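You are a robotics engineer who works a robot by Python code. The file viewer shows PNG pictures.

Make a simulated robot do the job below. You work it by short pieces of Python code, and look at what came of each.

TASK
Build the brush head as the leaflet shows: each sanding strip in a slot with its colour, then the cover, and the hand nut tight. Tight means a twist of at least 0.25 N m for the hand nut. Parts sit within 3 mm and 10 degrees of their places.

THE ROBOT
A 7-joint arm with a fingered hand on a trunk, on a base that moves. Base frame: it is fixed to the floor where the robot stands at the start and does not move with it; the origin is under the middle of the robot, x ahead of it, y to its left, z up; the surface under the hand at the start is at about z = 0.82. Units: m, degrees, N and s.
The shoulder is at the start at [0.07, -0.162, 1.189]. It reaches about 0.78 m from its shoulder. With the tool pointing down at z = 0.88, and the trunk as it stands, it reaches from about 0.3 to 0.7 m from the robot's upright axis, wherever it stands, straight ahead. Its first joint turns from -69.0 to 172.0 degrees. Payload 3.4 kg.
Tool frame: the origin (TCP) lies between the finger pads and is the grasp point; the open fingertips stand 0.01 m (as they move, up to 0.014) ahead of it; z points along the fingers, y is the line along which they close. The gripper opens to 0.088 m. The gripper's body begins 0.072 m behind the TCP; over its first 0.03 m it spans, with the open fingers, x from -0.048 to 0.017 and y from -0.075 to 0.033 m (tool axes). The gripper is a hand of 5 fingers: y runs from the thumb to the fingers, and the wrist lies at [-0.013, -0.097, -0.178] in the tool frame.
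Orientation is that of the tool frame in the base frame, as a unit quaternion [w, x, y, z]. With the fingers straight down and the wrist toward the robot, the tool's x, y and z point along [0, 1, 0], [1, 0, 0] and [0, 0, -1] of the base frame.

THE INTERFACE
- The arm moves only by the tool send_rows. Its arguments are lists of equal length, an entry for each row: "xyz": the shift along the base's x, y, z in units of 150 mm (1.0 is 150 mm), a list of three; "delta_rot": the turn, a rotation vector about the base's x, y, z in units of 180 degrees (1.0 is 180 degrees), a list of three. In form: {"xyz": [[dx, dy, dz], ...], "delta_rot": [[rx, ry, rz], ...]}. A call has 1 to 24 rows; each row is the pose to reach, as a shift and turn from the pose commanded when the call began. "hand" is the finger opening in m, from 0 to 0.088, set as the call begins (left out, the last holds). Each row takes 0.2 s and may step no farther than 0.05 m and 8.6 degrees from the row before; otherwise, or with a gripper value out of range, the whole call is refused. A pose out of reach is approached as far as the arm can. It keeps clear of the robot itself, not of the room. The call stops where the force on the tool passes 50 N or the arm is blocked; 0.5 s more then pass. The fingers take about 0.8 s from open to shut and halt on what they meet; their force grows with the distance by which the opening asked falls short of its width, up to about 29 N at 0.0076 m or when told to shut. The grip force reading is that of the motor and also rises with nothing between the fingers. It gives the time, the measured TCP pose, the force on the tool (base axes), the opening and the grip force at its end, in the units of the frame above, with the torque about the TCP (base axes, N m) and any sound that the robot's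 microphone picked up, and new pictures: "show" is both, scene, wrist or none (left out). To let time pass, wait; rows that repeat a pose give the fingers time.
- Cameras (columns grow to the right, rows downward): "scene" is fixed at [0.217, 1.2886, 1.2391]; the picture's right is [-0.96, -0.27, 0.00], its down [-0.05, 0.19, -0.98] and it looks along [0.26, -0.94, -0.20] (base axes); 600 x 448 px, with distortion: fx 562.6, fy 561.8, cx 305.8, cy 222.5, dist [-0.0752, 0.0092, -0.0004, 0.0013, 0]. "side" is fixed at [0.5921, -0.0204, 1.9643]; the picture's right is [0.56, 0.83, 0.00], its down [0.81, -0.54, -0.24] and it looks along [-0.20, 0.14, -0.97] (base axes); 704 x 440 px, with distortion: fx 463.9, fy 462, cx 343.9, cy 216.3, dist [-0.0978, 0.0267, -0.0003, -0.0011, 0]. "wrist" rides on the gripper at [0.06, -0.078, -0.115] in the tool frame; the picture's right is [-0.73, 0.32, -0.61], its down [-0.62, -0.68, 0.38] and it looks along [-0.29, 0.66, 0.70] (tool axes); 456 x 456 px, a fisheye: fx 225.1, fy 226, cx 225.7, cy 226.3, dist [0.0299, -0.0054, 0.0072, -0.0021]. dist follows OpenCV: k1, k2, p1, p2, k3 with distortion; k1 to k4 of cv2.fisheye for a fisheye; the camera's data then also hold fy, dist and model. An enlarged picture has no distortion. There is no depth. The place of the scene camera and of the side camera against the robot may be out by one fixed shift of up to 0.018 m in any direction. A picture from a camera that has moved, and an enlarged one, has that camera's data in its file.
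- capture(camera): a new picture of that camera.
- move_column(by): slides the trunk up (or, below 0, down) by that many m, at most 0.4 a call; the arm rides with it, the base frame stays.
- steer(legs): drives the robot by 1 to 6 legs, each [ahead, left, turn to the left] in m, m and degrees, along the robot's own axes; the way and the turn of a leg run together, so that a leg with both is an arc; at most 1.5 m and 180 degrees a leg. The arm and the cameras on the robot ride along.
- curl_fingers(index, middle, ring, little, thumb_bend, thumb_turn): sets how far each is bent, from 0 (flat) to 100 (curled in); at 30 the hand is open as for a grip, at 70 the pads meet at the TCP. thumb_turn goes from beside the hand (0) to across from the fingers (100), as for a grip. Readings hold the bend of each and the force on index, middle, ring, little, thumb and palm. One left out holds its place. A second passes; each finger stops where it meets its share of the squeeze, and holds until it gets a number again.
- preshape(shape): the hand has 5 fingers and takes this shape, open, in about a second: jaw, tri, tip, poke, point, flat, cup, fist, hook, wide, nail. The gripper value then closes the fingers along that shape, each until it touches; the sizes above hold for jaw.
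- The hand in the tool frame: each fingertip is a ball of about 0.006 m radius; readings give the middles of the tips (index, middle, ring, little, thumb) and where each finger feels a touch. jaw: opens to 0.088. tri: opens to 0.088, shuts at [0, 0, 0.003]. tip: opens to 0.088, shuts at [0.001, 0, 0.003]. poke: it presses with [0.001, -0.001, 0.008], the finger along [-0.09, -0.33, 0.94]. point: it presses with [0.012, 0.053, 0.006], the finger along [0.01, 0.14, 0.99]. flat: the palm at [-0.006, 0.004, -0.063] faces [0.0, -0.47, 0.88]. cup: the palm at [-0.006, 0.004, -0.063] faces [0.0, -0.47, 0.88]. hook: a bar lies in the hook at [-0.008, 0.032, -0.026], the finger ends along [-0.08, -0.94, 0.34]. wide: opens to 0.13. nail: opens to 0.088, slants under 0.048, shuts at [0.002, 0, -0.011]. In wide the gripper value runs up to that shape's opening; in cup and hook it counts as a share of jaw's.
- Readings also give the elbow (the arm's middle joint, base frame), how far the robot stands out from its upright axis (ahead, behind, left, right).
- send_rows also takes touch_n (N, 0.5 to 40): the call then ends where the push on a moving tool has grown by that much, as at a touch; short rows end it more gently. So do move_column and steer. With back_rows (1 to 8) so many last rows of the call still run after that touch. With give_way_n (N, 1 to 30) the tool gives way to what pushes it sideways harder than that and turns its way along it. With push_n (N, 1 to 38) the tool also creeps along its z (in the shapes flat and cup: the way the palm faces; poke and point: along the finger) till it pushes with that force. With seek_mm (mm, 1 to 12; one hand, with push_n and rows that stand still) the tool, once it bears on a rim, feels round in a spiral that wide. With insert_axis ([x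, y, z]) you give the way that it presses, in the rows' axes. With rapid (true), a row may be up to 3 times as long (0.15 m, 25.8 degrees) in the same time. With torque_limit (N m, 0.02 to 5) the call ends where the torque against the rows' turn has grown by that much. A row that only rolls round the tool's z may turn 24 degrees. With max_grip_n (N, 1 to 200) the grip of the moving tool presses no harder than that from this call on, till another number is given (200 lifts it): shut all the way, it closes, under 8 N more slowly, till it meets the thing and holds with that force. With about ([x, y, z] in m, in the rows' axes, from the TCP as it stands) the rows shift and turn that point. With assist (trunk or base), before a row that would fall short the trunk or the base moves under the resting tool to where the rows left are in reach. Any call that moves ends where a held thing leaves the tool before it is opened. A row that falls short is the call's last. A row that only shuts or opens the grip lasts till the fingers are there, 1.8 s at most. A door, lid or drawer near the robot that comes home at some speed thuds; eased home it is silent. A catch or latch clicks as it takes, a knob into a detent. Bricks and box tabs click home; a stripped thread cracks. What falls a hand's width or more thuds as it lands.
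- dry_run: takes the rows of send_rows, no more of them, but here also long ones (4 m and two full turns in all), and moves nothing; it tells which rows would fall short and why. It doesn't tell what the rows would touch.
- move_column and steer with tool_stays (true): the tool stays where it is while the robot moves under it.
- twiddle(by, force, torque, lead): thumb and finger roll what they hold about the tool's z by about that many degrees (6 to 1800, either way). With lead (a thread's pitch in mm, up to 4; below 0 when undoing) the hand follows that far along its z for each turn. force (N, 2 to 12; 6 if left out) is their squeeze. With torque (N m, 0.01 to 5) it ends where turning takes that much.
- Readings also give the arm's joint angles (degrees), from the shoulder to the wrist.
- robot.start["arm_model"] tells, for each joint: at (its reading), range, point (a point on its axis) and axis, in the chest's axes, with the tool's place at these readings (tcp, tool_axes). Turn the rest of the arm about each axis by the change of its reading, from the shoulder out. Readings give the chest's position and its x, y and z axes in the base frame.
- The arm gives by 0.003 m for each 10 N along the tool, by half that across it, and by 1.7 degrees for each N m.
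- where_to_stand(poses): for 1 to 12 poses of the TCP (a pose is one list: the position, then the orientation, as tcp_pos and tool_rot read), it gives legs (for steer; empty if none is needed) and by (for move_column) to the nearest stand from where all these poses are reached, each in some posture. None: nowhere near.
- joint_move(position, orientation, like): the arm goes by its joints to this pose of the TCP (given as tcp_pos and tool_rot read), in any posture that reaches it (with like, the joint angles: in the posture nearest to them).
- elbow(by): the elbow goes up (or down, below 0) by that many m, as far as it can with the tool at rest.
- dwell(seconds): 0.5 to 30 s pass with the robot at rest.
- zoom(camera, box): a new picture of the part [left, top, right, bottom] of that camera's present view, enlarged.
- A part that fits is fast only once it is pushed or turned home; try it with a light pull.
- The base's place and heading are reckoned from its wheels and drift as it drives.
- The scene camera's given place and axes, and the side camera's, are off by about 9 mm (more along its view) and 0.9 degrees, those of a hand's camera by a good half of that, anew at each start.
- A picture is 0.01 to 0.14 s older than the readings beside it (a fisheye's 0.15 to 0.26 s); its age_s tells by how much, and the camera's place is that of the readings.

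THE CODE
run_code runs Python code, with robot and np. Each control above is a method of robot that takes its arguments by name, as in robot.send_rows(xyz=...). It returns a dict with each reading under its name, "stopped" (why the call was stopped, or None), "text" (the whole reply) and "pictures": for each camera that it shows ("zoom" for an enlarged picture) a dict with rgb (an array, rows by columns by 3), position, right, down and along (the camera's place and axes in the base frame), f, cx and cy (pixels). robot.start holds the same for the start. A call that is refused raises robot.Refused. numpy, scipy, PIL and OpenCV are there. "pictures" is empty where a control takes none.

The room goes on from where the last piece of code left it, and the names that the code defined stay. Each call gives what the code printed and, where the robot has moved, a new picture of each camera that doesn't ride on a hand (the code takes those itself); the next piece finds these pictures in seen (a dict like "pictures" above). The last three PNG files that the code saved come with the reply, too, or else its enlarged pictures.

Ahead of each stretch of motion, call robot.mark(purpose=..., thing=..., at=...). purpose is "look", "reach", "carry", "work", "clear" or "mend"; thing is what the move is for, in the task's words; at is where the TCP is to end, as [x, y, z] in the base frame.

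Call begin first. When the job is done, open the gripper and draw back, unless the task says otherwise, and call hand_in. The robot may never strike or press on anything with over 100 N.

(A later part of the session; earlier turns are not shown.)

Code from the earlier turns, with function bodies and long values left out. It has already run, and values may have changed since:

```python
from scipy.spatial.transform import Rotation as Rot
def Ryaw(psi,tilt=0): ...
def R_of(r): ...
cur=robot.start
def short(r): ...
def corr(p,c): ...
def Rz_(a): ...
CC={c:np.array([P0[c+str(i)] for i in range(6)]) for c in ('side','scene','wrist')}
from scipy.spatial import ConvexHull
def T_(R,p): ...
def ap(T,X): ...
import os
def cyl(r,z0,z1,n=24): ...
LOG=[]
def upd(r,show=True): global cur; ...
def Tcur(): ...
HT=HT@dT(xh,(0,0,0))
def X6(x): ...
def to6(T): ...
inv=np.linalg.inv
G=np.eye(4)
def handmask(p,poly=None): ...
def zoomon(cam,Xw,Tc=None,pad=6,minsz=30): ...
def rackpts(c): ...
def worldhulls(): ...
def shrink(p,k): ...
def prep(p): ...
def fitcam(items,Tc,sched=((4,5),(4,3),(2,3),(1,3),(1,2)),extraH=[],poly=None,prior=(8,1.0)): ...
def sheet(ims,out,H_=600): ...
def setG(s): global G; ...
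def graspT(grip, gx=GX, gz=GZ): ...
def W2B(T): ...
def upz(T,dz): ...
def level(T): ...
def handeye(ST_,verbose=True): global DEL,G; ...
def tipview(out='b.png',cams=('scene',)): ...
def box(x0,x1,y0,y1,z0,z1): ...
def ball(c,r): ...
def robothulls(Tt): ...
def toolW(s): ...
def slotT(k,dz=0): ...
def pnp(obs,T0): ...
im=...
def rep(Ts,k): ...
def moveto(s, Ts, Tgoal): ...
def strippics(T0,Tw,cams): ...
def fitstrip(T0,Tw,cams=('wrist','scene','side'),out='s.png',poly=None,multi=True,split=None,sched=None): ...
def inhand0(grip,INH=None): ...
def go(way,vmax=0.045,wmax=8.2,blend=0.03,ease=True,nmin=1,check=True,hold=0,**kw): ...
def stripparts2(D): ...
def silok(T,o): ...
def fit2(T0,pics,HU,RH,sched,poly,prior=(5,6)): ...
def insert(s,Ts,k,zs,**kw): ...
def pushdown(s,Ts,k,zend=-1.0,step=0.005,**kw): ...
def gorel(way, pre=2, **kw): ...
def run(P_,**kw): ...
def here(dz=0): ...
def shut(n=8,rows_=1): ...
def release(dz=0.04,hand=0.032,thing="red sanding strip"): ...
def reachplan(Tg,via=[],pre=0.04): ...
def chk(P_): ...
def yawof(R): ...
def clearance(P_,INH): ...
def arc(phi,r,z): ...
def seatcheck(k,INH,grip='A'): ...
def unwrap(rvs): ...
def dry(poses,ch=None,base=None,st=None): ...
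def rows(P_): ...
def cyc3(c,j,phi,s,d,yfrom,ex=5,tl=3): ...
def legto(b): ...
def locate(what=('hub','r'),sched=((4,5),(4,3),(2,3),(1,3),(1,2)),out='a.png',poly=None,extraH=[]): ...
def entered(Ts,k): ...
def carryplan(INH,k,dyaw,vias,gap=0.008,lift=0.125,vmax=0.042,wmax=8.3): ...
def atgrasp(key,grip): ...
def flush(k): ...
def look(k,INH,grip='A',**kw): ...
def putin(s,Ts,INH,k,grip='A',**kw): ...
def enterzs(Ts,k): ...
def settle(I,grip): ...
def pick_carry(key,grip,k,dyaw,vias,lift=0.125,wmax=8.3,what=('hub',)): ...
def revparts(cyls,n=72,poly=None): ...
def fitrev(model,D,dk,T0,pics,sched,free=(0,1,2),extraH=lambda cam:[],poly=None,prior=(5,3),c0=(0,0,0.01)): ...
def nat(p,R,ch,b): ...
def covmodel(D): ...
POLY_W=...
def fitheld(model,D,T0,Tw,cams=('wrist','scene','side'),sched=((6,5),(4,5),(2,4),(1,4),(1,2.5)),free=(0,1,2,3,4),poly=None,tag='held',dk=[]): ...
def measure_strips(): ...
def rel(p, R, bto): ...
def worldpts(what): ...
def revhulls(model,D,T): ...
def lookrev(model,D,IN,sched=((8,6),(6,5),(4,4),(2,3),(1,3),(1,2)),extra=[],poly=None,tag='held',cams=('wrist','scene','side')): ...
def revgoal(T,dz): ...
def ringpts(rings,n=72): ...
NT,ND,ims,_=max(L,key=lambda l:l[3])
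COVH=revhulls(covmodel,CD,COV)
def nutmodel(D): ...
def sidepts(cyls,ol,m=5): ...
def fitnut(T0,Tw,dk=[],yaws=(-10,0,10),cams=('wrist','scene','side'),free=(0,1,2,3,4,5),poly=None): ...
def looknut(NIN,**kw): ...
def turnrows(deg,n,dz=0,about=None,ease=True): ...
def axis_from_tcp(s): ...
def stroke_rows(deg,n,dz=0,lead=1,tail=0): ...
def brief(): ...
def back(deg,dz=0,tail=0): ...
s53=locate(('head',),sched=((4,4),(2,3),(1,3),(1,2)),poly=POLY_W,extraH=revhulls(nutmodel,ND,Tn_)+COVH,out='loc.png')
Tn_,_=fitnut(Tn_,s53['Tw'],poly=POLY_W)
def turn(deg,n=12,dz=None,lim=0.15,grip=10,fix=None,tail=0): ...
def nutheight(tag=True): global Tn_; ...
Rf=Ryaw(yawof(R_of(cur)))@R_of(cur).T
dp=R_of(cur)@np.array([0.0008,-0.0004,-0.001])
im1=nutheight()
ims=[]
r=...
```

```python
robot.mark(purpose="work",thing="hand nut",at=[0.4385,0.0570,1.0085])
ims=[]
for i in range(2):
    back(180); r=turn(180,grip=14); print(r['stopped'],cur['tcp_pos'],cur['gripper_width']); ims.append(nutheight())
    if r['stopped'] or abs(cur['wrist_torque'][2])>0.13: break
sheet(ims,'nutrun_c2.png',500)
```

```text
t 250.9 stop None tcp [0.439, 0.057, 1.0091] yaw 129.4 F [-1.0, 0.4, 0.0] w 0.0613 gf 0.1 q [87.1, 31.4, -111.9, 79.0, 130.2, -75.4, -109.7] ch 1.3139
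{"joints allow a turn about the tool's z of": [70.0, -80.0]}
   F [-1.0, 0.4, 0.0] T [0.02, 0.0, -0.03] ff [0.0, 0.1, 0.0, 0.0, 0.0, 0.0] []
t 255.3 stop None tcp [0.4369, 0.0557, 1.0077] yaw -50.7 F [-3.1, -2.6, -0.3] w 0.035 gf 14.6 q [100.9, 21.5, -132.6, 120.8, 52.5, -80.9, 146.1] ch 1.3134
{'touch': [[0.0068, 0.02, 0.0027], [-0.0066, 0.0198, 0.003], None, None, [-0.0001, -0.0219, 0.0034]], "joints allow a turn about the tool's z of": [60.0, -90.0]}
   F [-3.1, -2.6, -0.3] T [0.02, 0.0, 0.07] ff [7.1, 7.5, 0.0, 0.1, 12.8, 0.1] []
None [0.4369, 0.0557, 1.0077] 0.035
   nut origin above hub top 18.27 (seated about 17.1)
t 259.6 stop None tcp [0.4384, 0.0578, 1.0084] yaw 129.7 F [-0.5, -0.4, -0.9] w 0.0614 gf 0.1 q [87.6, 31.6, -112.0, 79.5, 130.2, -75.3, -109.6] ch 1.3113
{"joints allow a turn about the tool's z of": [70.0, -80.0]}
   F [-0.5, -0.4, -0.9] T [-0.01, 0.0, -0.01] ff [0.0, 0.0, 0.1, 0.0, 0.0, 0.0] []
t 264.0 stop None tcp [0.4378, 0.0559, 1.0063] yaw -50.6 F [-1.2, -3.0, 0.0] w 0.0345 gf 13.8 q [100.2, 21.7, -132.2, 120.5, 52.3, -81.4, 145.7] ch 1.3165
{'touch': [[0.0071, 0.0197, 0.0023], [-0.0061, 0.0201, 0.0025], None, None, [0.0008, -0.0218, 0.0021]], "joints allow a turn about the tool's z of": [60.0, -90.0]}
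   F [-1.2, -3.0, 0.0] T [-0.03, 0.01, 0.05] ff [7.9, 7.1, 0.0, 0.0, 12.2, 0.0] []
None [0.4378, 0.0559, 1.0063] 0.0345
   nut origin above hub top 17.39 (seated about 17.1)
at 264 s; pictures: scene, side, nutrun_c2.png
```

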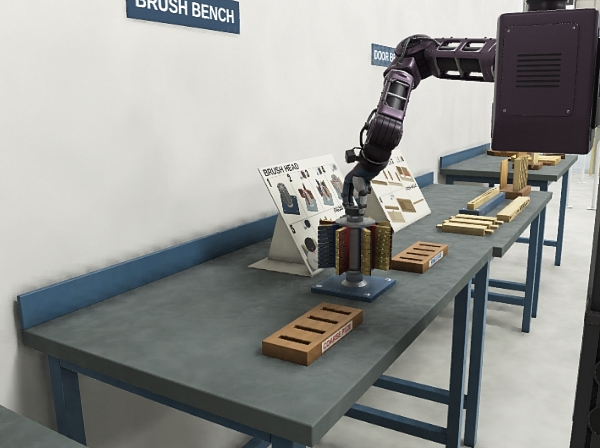

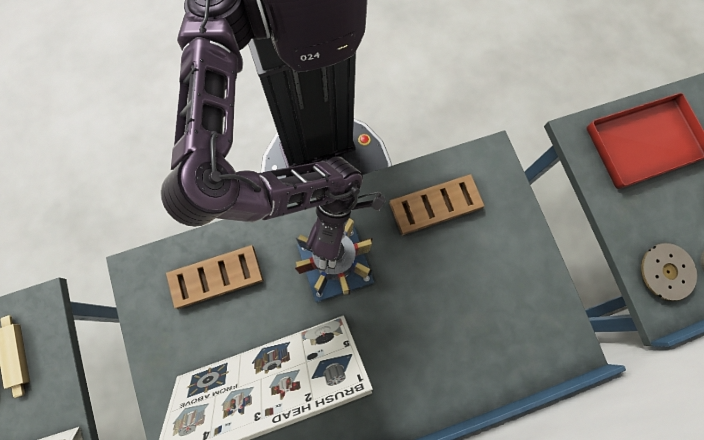

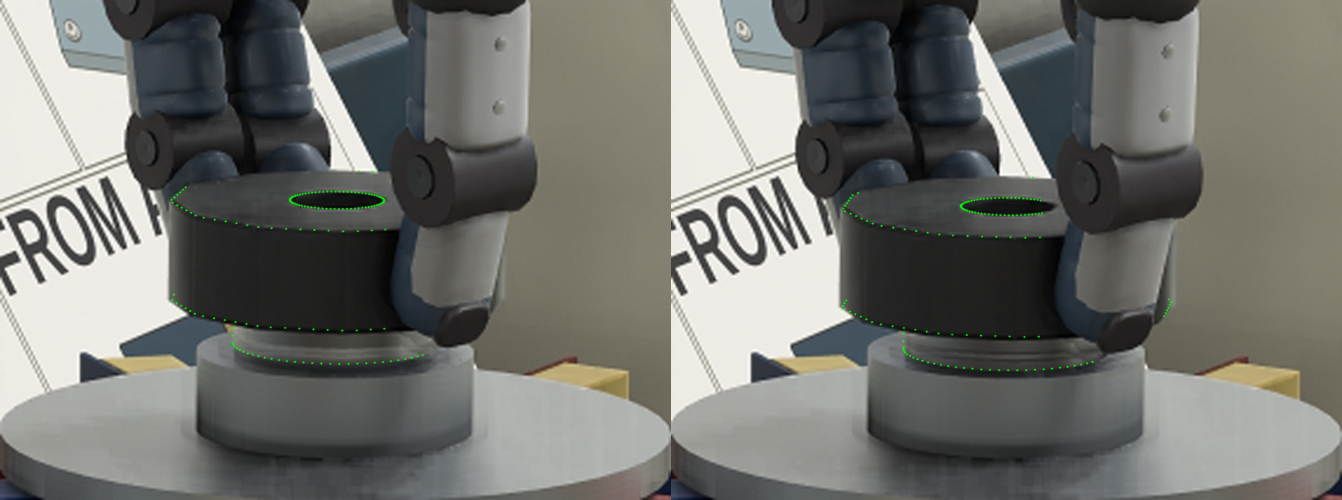

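```python
robot.mark(purpose="work",thing="hand nut",at=[0.4385,0.0570,1.0085])
back(180,dz=0.002); r=turn(150,n=24,lim=0.28,grip=18); print(r['text']); im=nutheight()
sheet([im],'nutrun_c3.png',600)
```

```text
t 268.4 stop None tcp [0.4381, 0.0587, 1.0095] yaw 129.4 F [0.6, 0.0, -0.4] w 0.0607 gf 0.1 q [86.7, 31.6, -111.2, 79.2, 129.6, -75.5, -109.2] ch 1.3149
{"joints allow a turn about the tool's z of": [70.0, -80.0]}
   F [0.6, 0.0, -0.4] T [-0.04, 0.0, 0.0] ff [0.1, 0.0, 0.0, 0.1, 0.0, 0.0] []
Traceback (most recent call last):
  File "code107", line 2, in <module>
    back(180,dz=0.002); r=turn(150,n=24,lim=0.28,grip=18); print(r['text']); im=nutheight()
                          ~~~~^^^^^^^^^^^^^^^^^^^^^^^^^^^
  File "code103", line 7, in turn
    t=short(robot.dry_run(**kw));assert t.startswith('every'),t
            ~~~~~~~~~~~~~^^^^^^
Refused: xyz must be a list of 1 to 24 entries
at 268 s; pictures: scene, side
```

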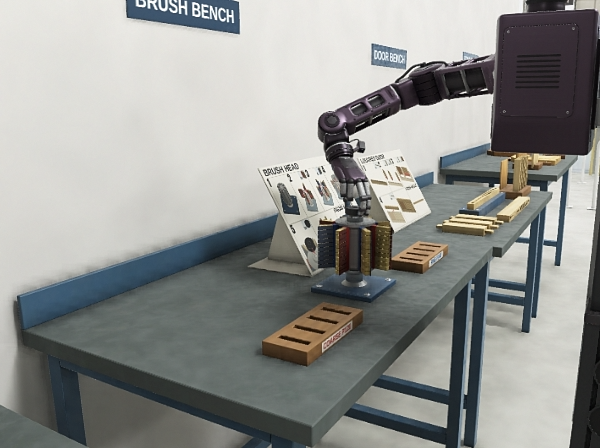

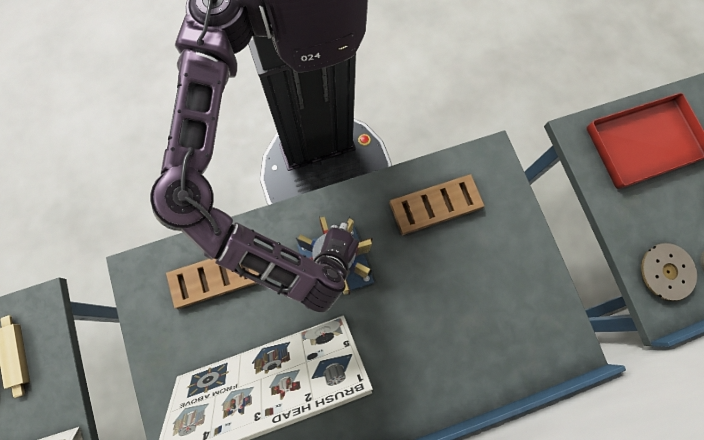

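```python
r=turn(140,n=23,lim=0.28,grip=18); print(r['text']); im=nutheight()
sheet([im],'nutrun_c4.png',600)
```

```text
t 273.6 stop stopped in row 17: the torque grew by the amount asked; the commanded pose is now the measured one tcp [0.4392, 0.0573, 1.0079] yaw 35.6 F [1.2, -2.2, 0.0] w 0.0336 gf 17.6 q [92.4, 50.9, -120.0, 117.8, 55.7, -31.1, 34.1] ch 1.3102
{'touch': [[0.0054, 0.0199, 0.0025], [-0.0062, 0.0202, 0.0023], None, None, [-0.0001, -0.0232, 0.002]], "joints allow a turn about the tool's z of": [140.0, -10.0], 'stopped in row 17': 'the torque grew by the amount asked; the commanded pose is now the measured one'}
   F [1.2, -2.2, 0.0] T [-0.02, 0.03, 0.27] ff [9.7, 7.6, 0.0, 0.0, 18.0, 0.1] []
time_s: 273.6
tcp_pos: [0.4392, 0.0573, 1.0079]
tool_rot: [-0.003, 0.457, 0.89, -0.001]
contact_force: [1.2, -2.2, 0.0]
wrist_torque: [-0.02, 0.03, 0.27]
gripper_width: 0.0336
grip_force: 17.6
shape: tri
bend: [55.0, 54.0, 100.0, 100.0, 60.0, 100.0]
finger forces: [9.7, 7.6, 0.0, 0.0, 18.0, 0.1]
fingertips: [[0.0066, 0.0234, 0.0032], [-0.0078, 0.0226, 0.0025], [-0.0214, -0.0041, -0.0557], [-0.0311, -0.0049, -0.0592], [-0.0004, -0.0262, 0.0014]]
touch: [[0.0054, 0.0199, 0.0025], [-0.0062, 0.0202, 0.0023], -, -, [-0.0001, -0.0232, 0.002]]
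joint angles: [92.4, 50.9, -120.0, 117.8, 55.7, -31.1, 34.1]
elbow: [0.207, -0.181, 1.3068]
joints allow a turn about the tool's z of: [140.0, -10.0]
trunk travel left (down, up): [-0.797, 0.143]
robot x, y, heading: [0.0341, 0.269, -15.0]
stands out: [0.498, 0.261, 0.261, 0.46]
chest position: [0.0353, 0.2631, 1.3102]
chest axes: [[0.9662, -0.2577, -0.0011], [0.2577, 0.9662, 0.0022], [0.0005, -0.0024, 1.0]]
stopped in row 17: the torque grew by the amount asked; the commanded pose is now the measured one
   nut origin above hub top 17.09 (seated about 17.1)
at 274 s; pictures: scene, side, nutrun_c4.png
```

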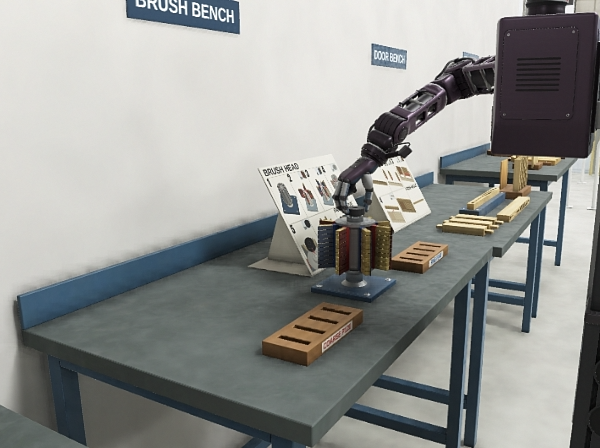

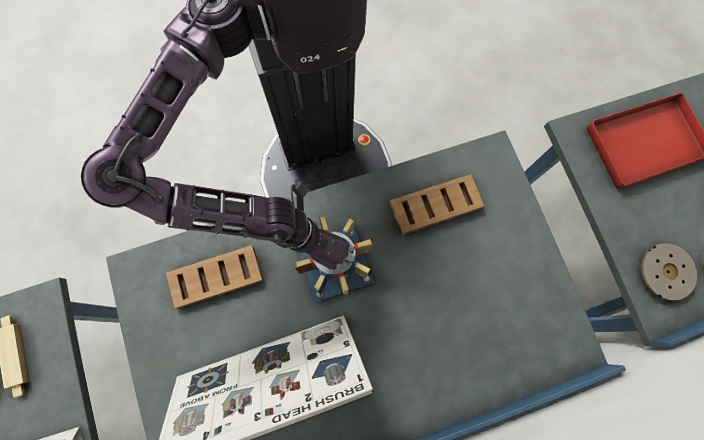

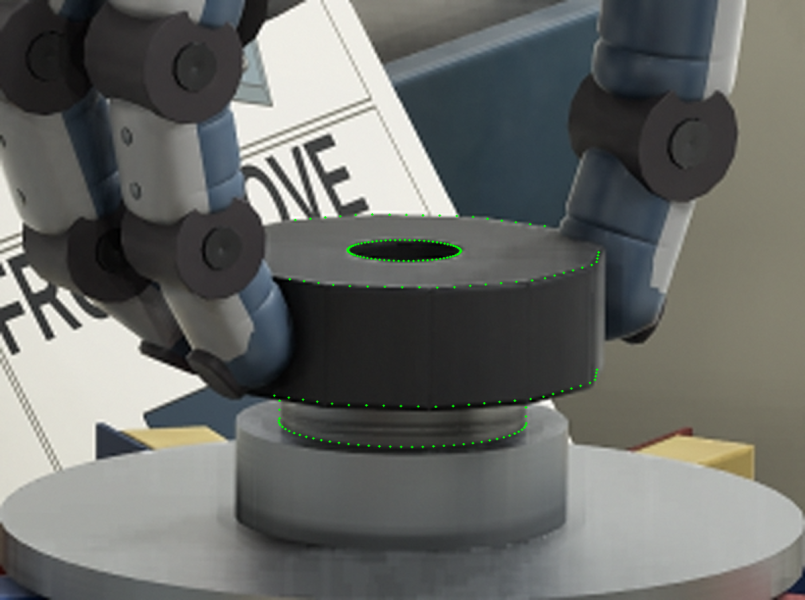

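```python
robot.mark(purpose="work",thing="hand nut",at=list(map(float,cur['tcp_pos'])))
kw=turnrows(-24,16,0,ease=False)
print(short(robot.dry_run(**kw)))
r=upd(robot.send_rows(**kw,torque_limit=0.13)); print(r['text']); im=nutheight(); print(np.degrees(np.arctan2(Tn_[1,0],Tn_[0,0])))
sheet([im],'nutrun_c5.png',600)
```

```text
every row is in reach
t 276.1 stop stopped in row 6: the torque grew by the amount asked; the commanded pose is now the measured one tcp [0.4394, 0.0568, 1.0079] yaw 28.8 F [3.4, -1.2, 0.3] w 0.0334 gf 18.9 q [88.5, 52.1, -115.3, 120.2, 47.7, -37.2, 45.1] ch 1.3115
{'touch': [[0.0057, 0.0196, 0.0034], [-0.0063, 0.02, 0.0028], None, None, [0.0008, -0.0232, 0.0021]], "joints allow a turn about the tool's z of": [140.0, -10.0], 'stopped in row 6': 'the torque grew by the amount asked; the commanded pose is now the measured one'}
time_s: 276.1
tcp_pos: [0.4394, 0.0568, 1.0079]
tool_rot: [-0.003, 0.509, 0.861, 0.001]
contact_force: [3.4, -1.2, 0.3]
wrist_torque: [-0.01, 0.05, 0.34]
gripper_width: 0.0334
grip_force: 18.9
shape: tri
bend: [54.0, 55.0, 100.0, 100.0, 60.0, 100.0]
finger forces: [11.9, 7.8, 0.0, 0.1, 18.0, 0.0]
fingertips: [[0.0066, 0.0234, 0.0032], [-0.0078, 0.0226, 0.0025], [-0.0214, -0.0041, -0.0557], [-0.0311, -0.0049, -0.0592], [-0.0001, -0.0256, 0.0018]]
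touch: [[0.0057, 0.0196, 0.0034], [-0.0063, 0.02, 0.0028], -, -, [0.0008, -0.0232, 0.0021]]
joint angles: [88.5, 52.1, -115.3, 120.2, 47.7, -37.2, 45.1]
elbow: [0.2058, -0.1809, 1.2944]
joints allow a turn about the tool's z of: [140.0, -10.0]
trunk travel left (down, up): [-0.797, 0.143]
robot x, y, heading: [0.0341, 0.269, -15.0]
stands out: [0.495, 0.261, 0.261, 0.462]
chest position: [0.0353, 0.2643, 1.3115]
chest axes: [[0.9663, -0.2576, -0.0016], [0.2576, 0.9663, 0.0021], [0.001, -0.0024, 1.0]]
stopped in row 6: the torque grew by the amount asked; the commanded pose is now the measured one
   nut origin above hub top 17.08 (seated about 17.1)
11.632811525530707
at 276 s; pictures: scene, side, nutrun_c5.png
```

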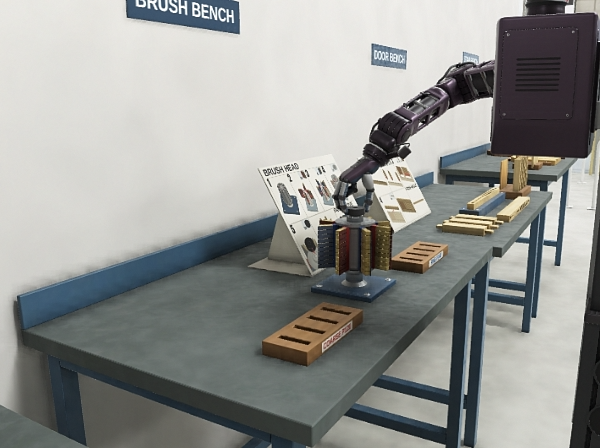

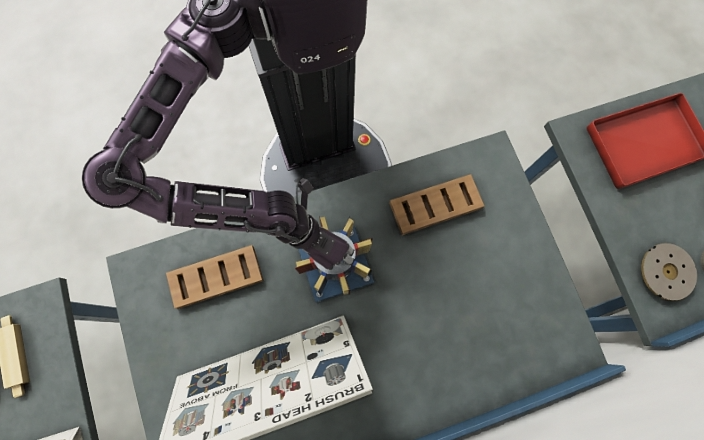

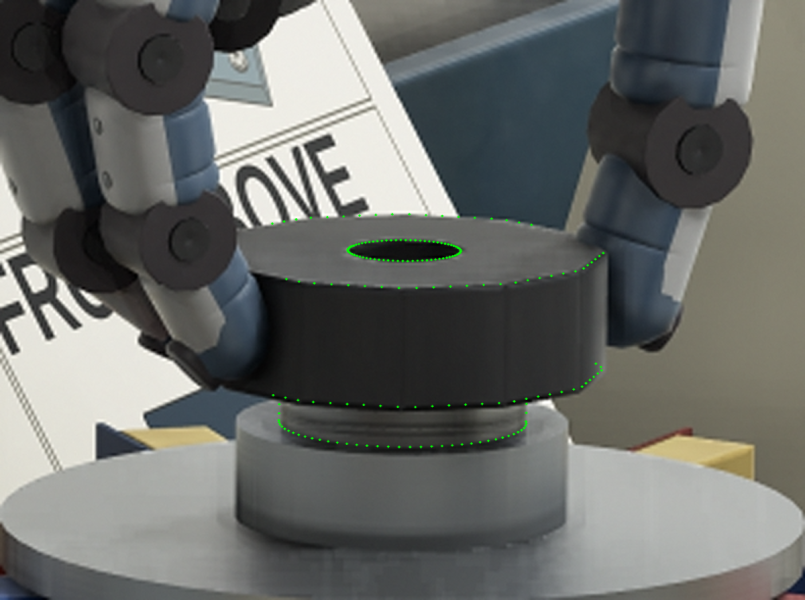

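```python
kw=turnrows(-11,6,0,ease=False)
kw['xyz']+=[kw['xyz'][-1]]*2; kw['delta_rot']+=[kw['delta_rot'][-1]]*2
r=upd(robot.send_rows(**kw,torque_limit=0.2)); print(r['text']); im=nutheight(); print(np.degrees(np.arctan2(Tn_[1,0],Tn_[0,0])))
sheet([im],'nutrun_c6.png',600)
```

```text
t 278.6 stop None tcp [0.4391, 0.0568, 1.008] yaw 18.3 F [1.8, -1.7, 0.4] w 0.0336 gf 18.3 q [83.9, 52.2, -110.3, 123.2, 39.3, -46.8, 59.2] ch 1.3115
{'mean force': [2.8, -1.7, 0.26], 'touch': [[0.0065, 0.0216, 0.0027], [-0.006, 0.0215, 0.0035], None, None, [-0.0006, -0.0236, 0.0023]], "joints allow a turn about the tool's z of": [120.0, -30.0]}
time_s: 278.6
tcp_pos: [0.4391, 0.0568, 1.008]
tool_rot: [-0.002, 0.586, 0.811, 0.003]
contact_force: [1.8, -1.7, 0.4]
mean force: [2.8, -1.7, 0.26]
wrist_torque: [-0.01, 0.0, 0.55]
gripper_width: 0.0336
grip_force: 18.3
shape: tri
bend: [54.0, 54.0, 100.0, 100.0, 60.0, 100.0]
finger forces: [12.7, 7.3, 0.0, 0.0, 18.9, 0.0]
fingertips: [[0.0066, 0.0234, 0.0032], [-0.0071, 0.0234, 0.0027], [-0.0214, -0.0041, -0.0557], [-0.0311, -0.0049, -0.0592], [-0.001, -0.0265, 0.0018]]
touch: [[0.0065, 0.0216, 0.0027], [-0.006, 0.0215, 0.0035], -, -, [-0.0006, -0.0236, 0.0023]]
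joint angles: [83.9, 52.2, -110.3, 123.2, 39.3, -46.8, 59.2]
elbow: [0.204, -0.1813, 1.2771]
joints allow a turn about the tool's z of: [120.0, -30.0]
trunk travel left (down, up): [-0.797, 0.143]
robot x, y, heading: [0.0341, 0.269, -15.0]
stands out: [0.498, 0.261, 0.261, 0.46]
chest position: [0.0352, 0.2645, 1.3115]
chest axes: [[0.9662, -0.2576, -0.0015], [0.2576, 0.9662, 0.002], [0.0009, -0.0023, 1.0]]
   nut origin above hub top 17.08 (seated about 17.1)
2.7557487543188364
at 279 s; pictures: scene, side, nutrun_c6.png
```

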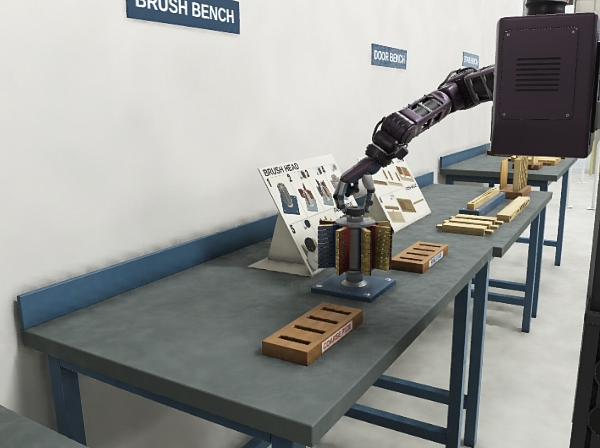

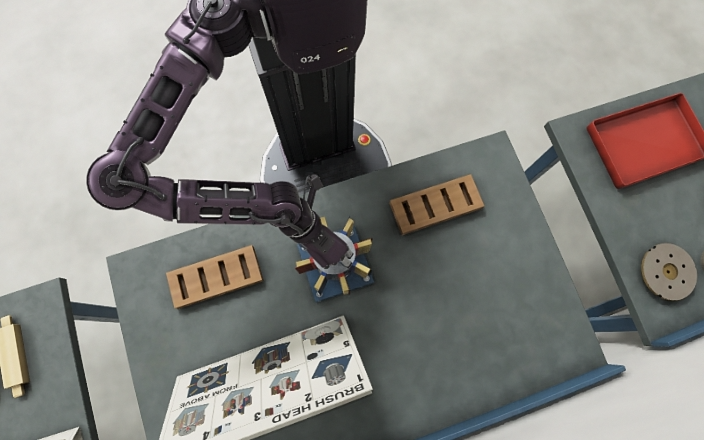

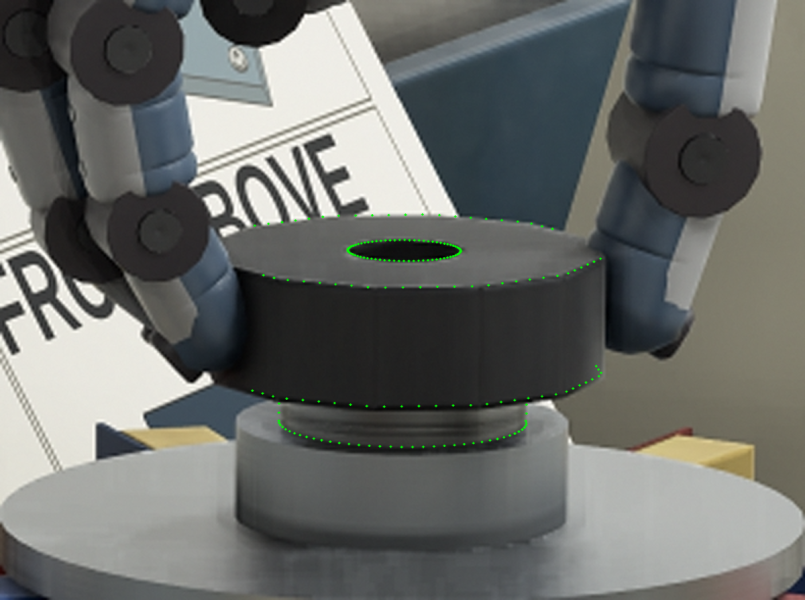

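```python
p0=np.array(cur['tcp_pos'])
D=np.array([[0,0,0],[0,0,0],[0,0,0.008],[0,0,0.028],[-0.004,-0.006,0.056],[-0.014,-0.022,0.084],[-0.028,-0.046,0.106],[-0.042,-0.070,0.120],[-0.050,-0.082,0.125]])
kw=dict(xyz=(D/0.15).tolist(),delta_rot=[[0,0,0]]*len(D))
t=short(robot.dry_run(**kw));print(t);assert t.startswith('every')
robot.mark(purpose="clear",thing="hand nut",at=(p0+D[-1]).tolist())
r=upd(robot.send_rows(**kw,hand=0.07));brief()
```

```text
every row is in reach
t 282.6 stop None tcp [0.3896, -0.0246, 1.1325] yaw 17.6 F [-0.7, 0.4, 0.2] w 0.0717 gf 0.0 q [102.2, 74.7, -106.0, 132.0, 71.3, -51.6, 31.5] ch 1.3198
{"joints allow a turn about the tool's z of": [140.0, -120.0]}
   F [-0.7, 0.4, 0.2] T [0.01, 0.02, -0.01] ff [0.0, 0.0, 0.1, 0.0, 0.0, 0.0] []
at 283 s; pictures: scene, side
```

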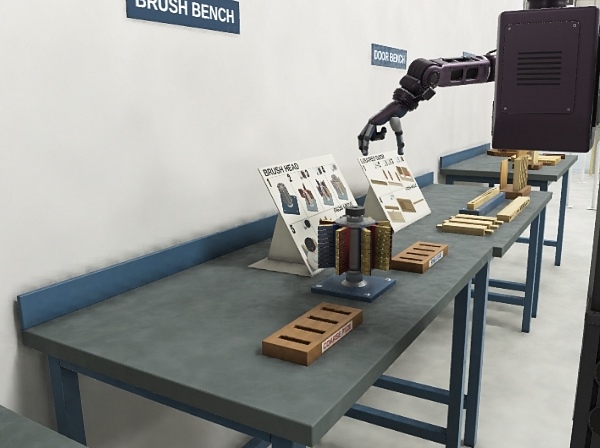

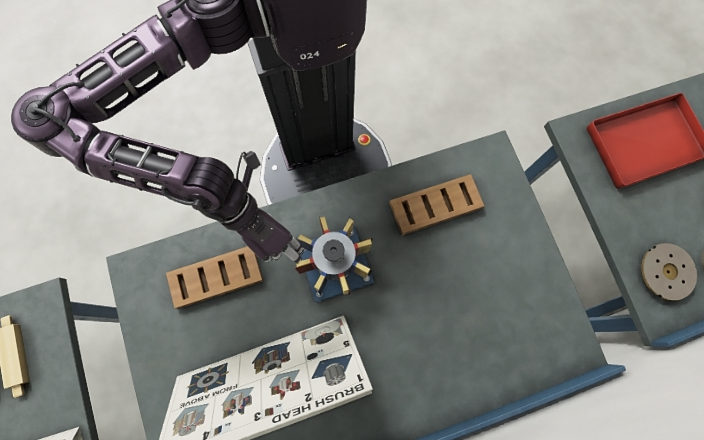

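```python
from PIL import Image
try:
    out=measure_strips()
except Exception as e: print('err',e)
im=nutheight(); print('nut yaw',np.degrees(np.arctan2(Tn_[1,0],Tn_[0,0])))
a=robot.zoom(camera='scene',box=[298,195,410,307])['pictures']['zoom']['rgb']
b=robot.zoom(camera='side',box=[280,203,390,313])['pictures']['zoom']['rgb']
c=robot.zoom(camera='side',box=[155,310,380,440])['pictures']['zoom']['rgb']
sheet([a,b],'final_head.png',700)
Image.fromarray(np.ascontiguousarray(c[::-1,::-1])).resize((c.shape[1]*2,c.shape[0]*2),Image.LANCZOS).save('final_leaflet.png')
```

```text
0 [('scene', 69), ('side', 297)]  rot [ 0.22  0.6  -0.12] foot tip err [ -0.5    0.67 -99.95] top err [ 0.54  0.29 -0.35]
1 [('scene', 193), ('side', 260)]  rot [ 0.09  0.19 -0.64] foot tip err [  0.23  -0.33 -99.85] top err [ 0.57 -0.49 -0.25]
2 [('scene', 299), ('side', 201)]  rot [0.02 0.55 0.04] foot tip err [ -0.27  -0.59 -99.74] top err [ 0.69 -0.62 -0.14]
3 [('scene', 344), ('side', 150)]  rot [-0.02  0.02  0.2 ] foot tip err [  0.66   0.22 -99.85] top err [ 0.69  0.26 -0.25]
4 [('scene', 298), ('side', 145)]  rot [-0.04  0.68 -0.89] foot tip err [ -0.63   0.06 -99.77] top err [ 0.56  0.12 -0.18]
5 [('scene', 80), ('side', 94)]  rot [-0.04  0.05  1.92] foot tip err [   0.28   -0.51 -100.1 ] top err [ 0.35 -0.45 -0.5 ]
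6 [('scene', 32), ('side', 181)]  rot [ 0.02  0.69 -1.47] foot tip err [ -0.81  -0.31 -99.84] top err [ 0.39 -0.36 -0.25]
7 [('scene', 32), ('side', 248)]  rot [0.11 0.66 1.44] foot tip err [ -0.93   0.24 -99.67] top err [ 0.22  0.07 -0.08]
   nut origin above hub top 17.16 (seated about 17.1)
nut yaw 2.510259808702698
at 283 s; pictures: final_leaflet.png
```

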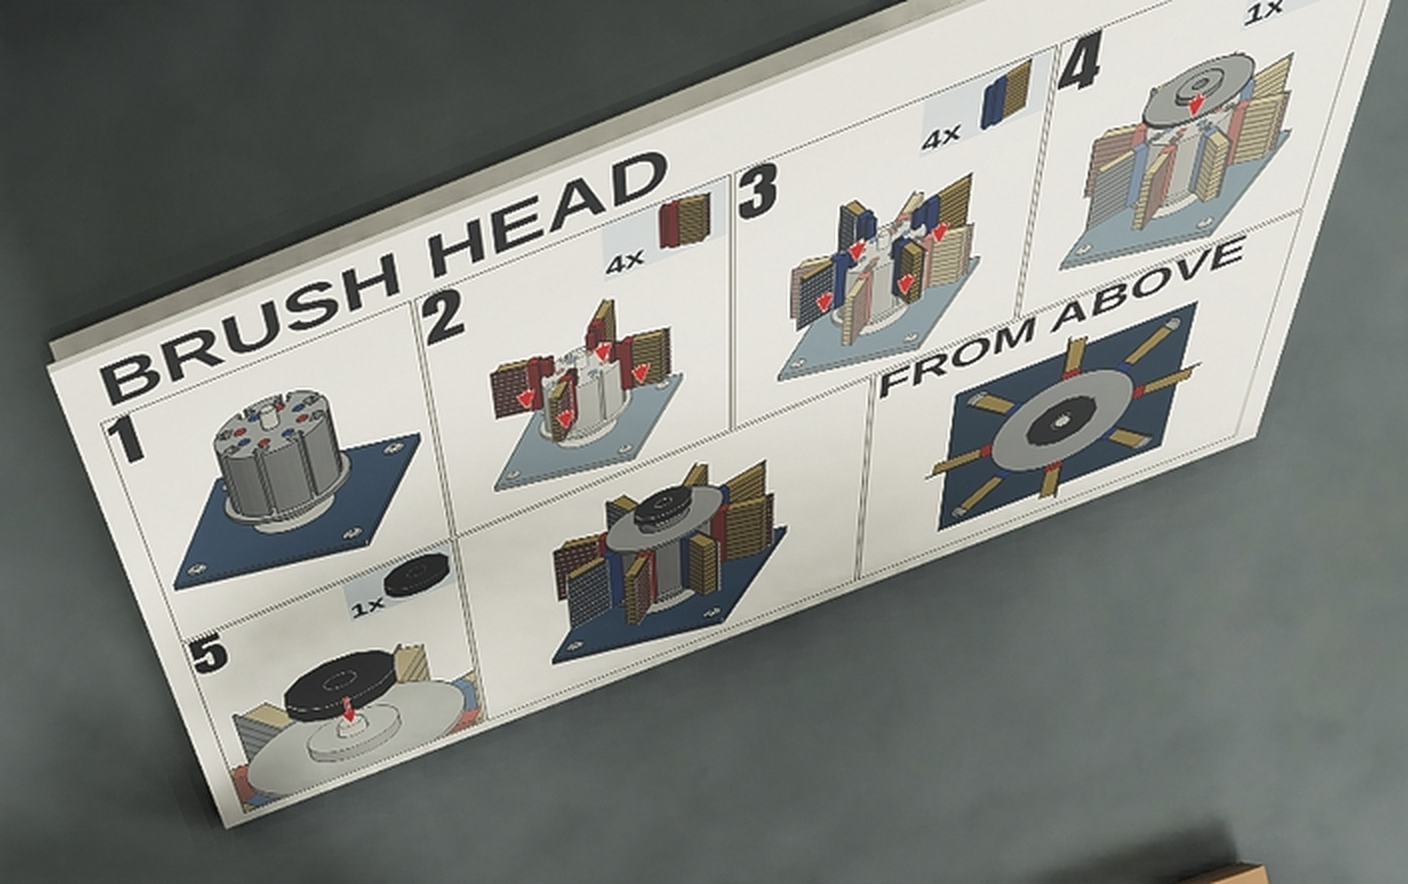

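```python
H=700
ims=[Image.fromarray(x).resize((int(x.shape[1]*H/x.shape[0]),H),Image.LANCZOS) for x in (a,b)]
S=Image.new('RGB',(sum(i.width for i in ims),H));x=0
for i in ims: S.paste(i,(x,0));x+=i.width
S.save('final_head_b.png')
```

```text
at 283 s; pictures: none, as the robot has not moved
```

```python
import os;print(os.getcwd(),os.path.getsize('final_head_b.png'),S.size)
a=robot.zoom(camera='scene',box=[298,195,410,307])
b=robot.zoom(camera='side',box=[280,203,390,313])
```

```text
/workdir/runs/start0 1564663 (2053, 700)
at 283 s; pictures: 1207_zoom.png, 1208_zoom.png
```

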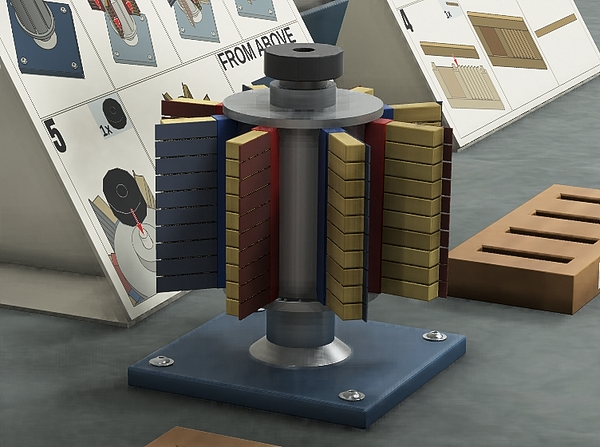

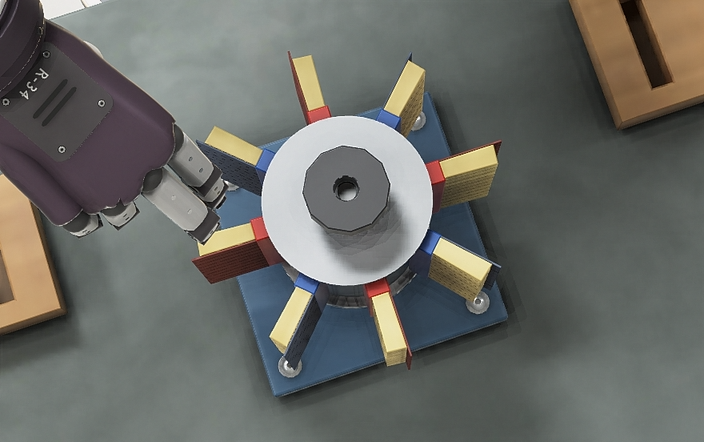

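Request:
hand_in()

```text
Handed in.
```

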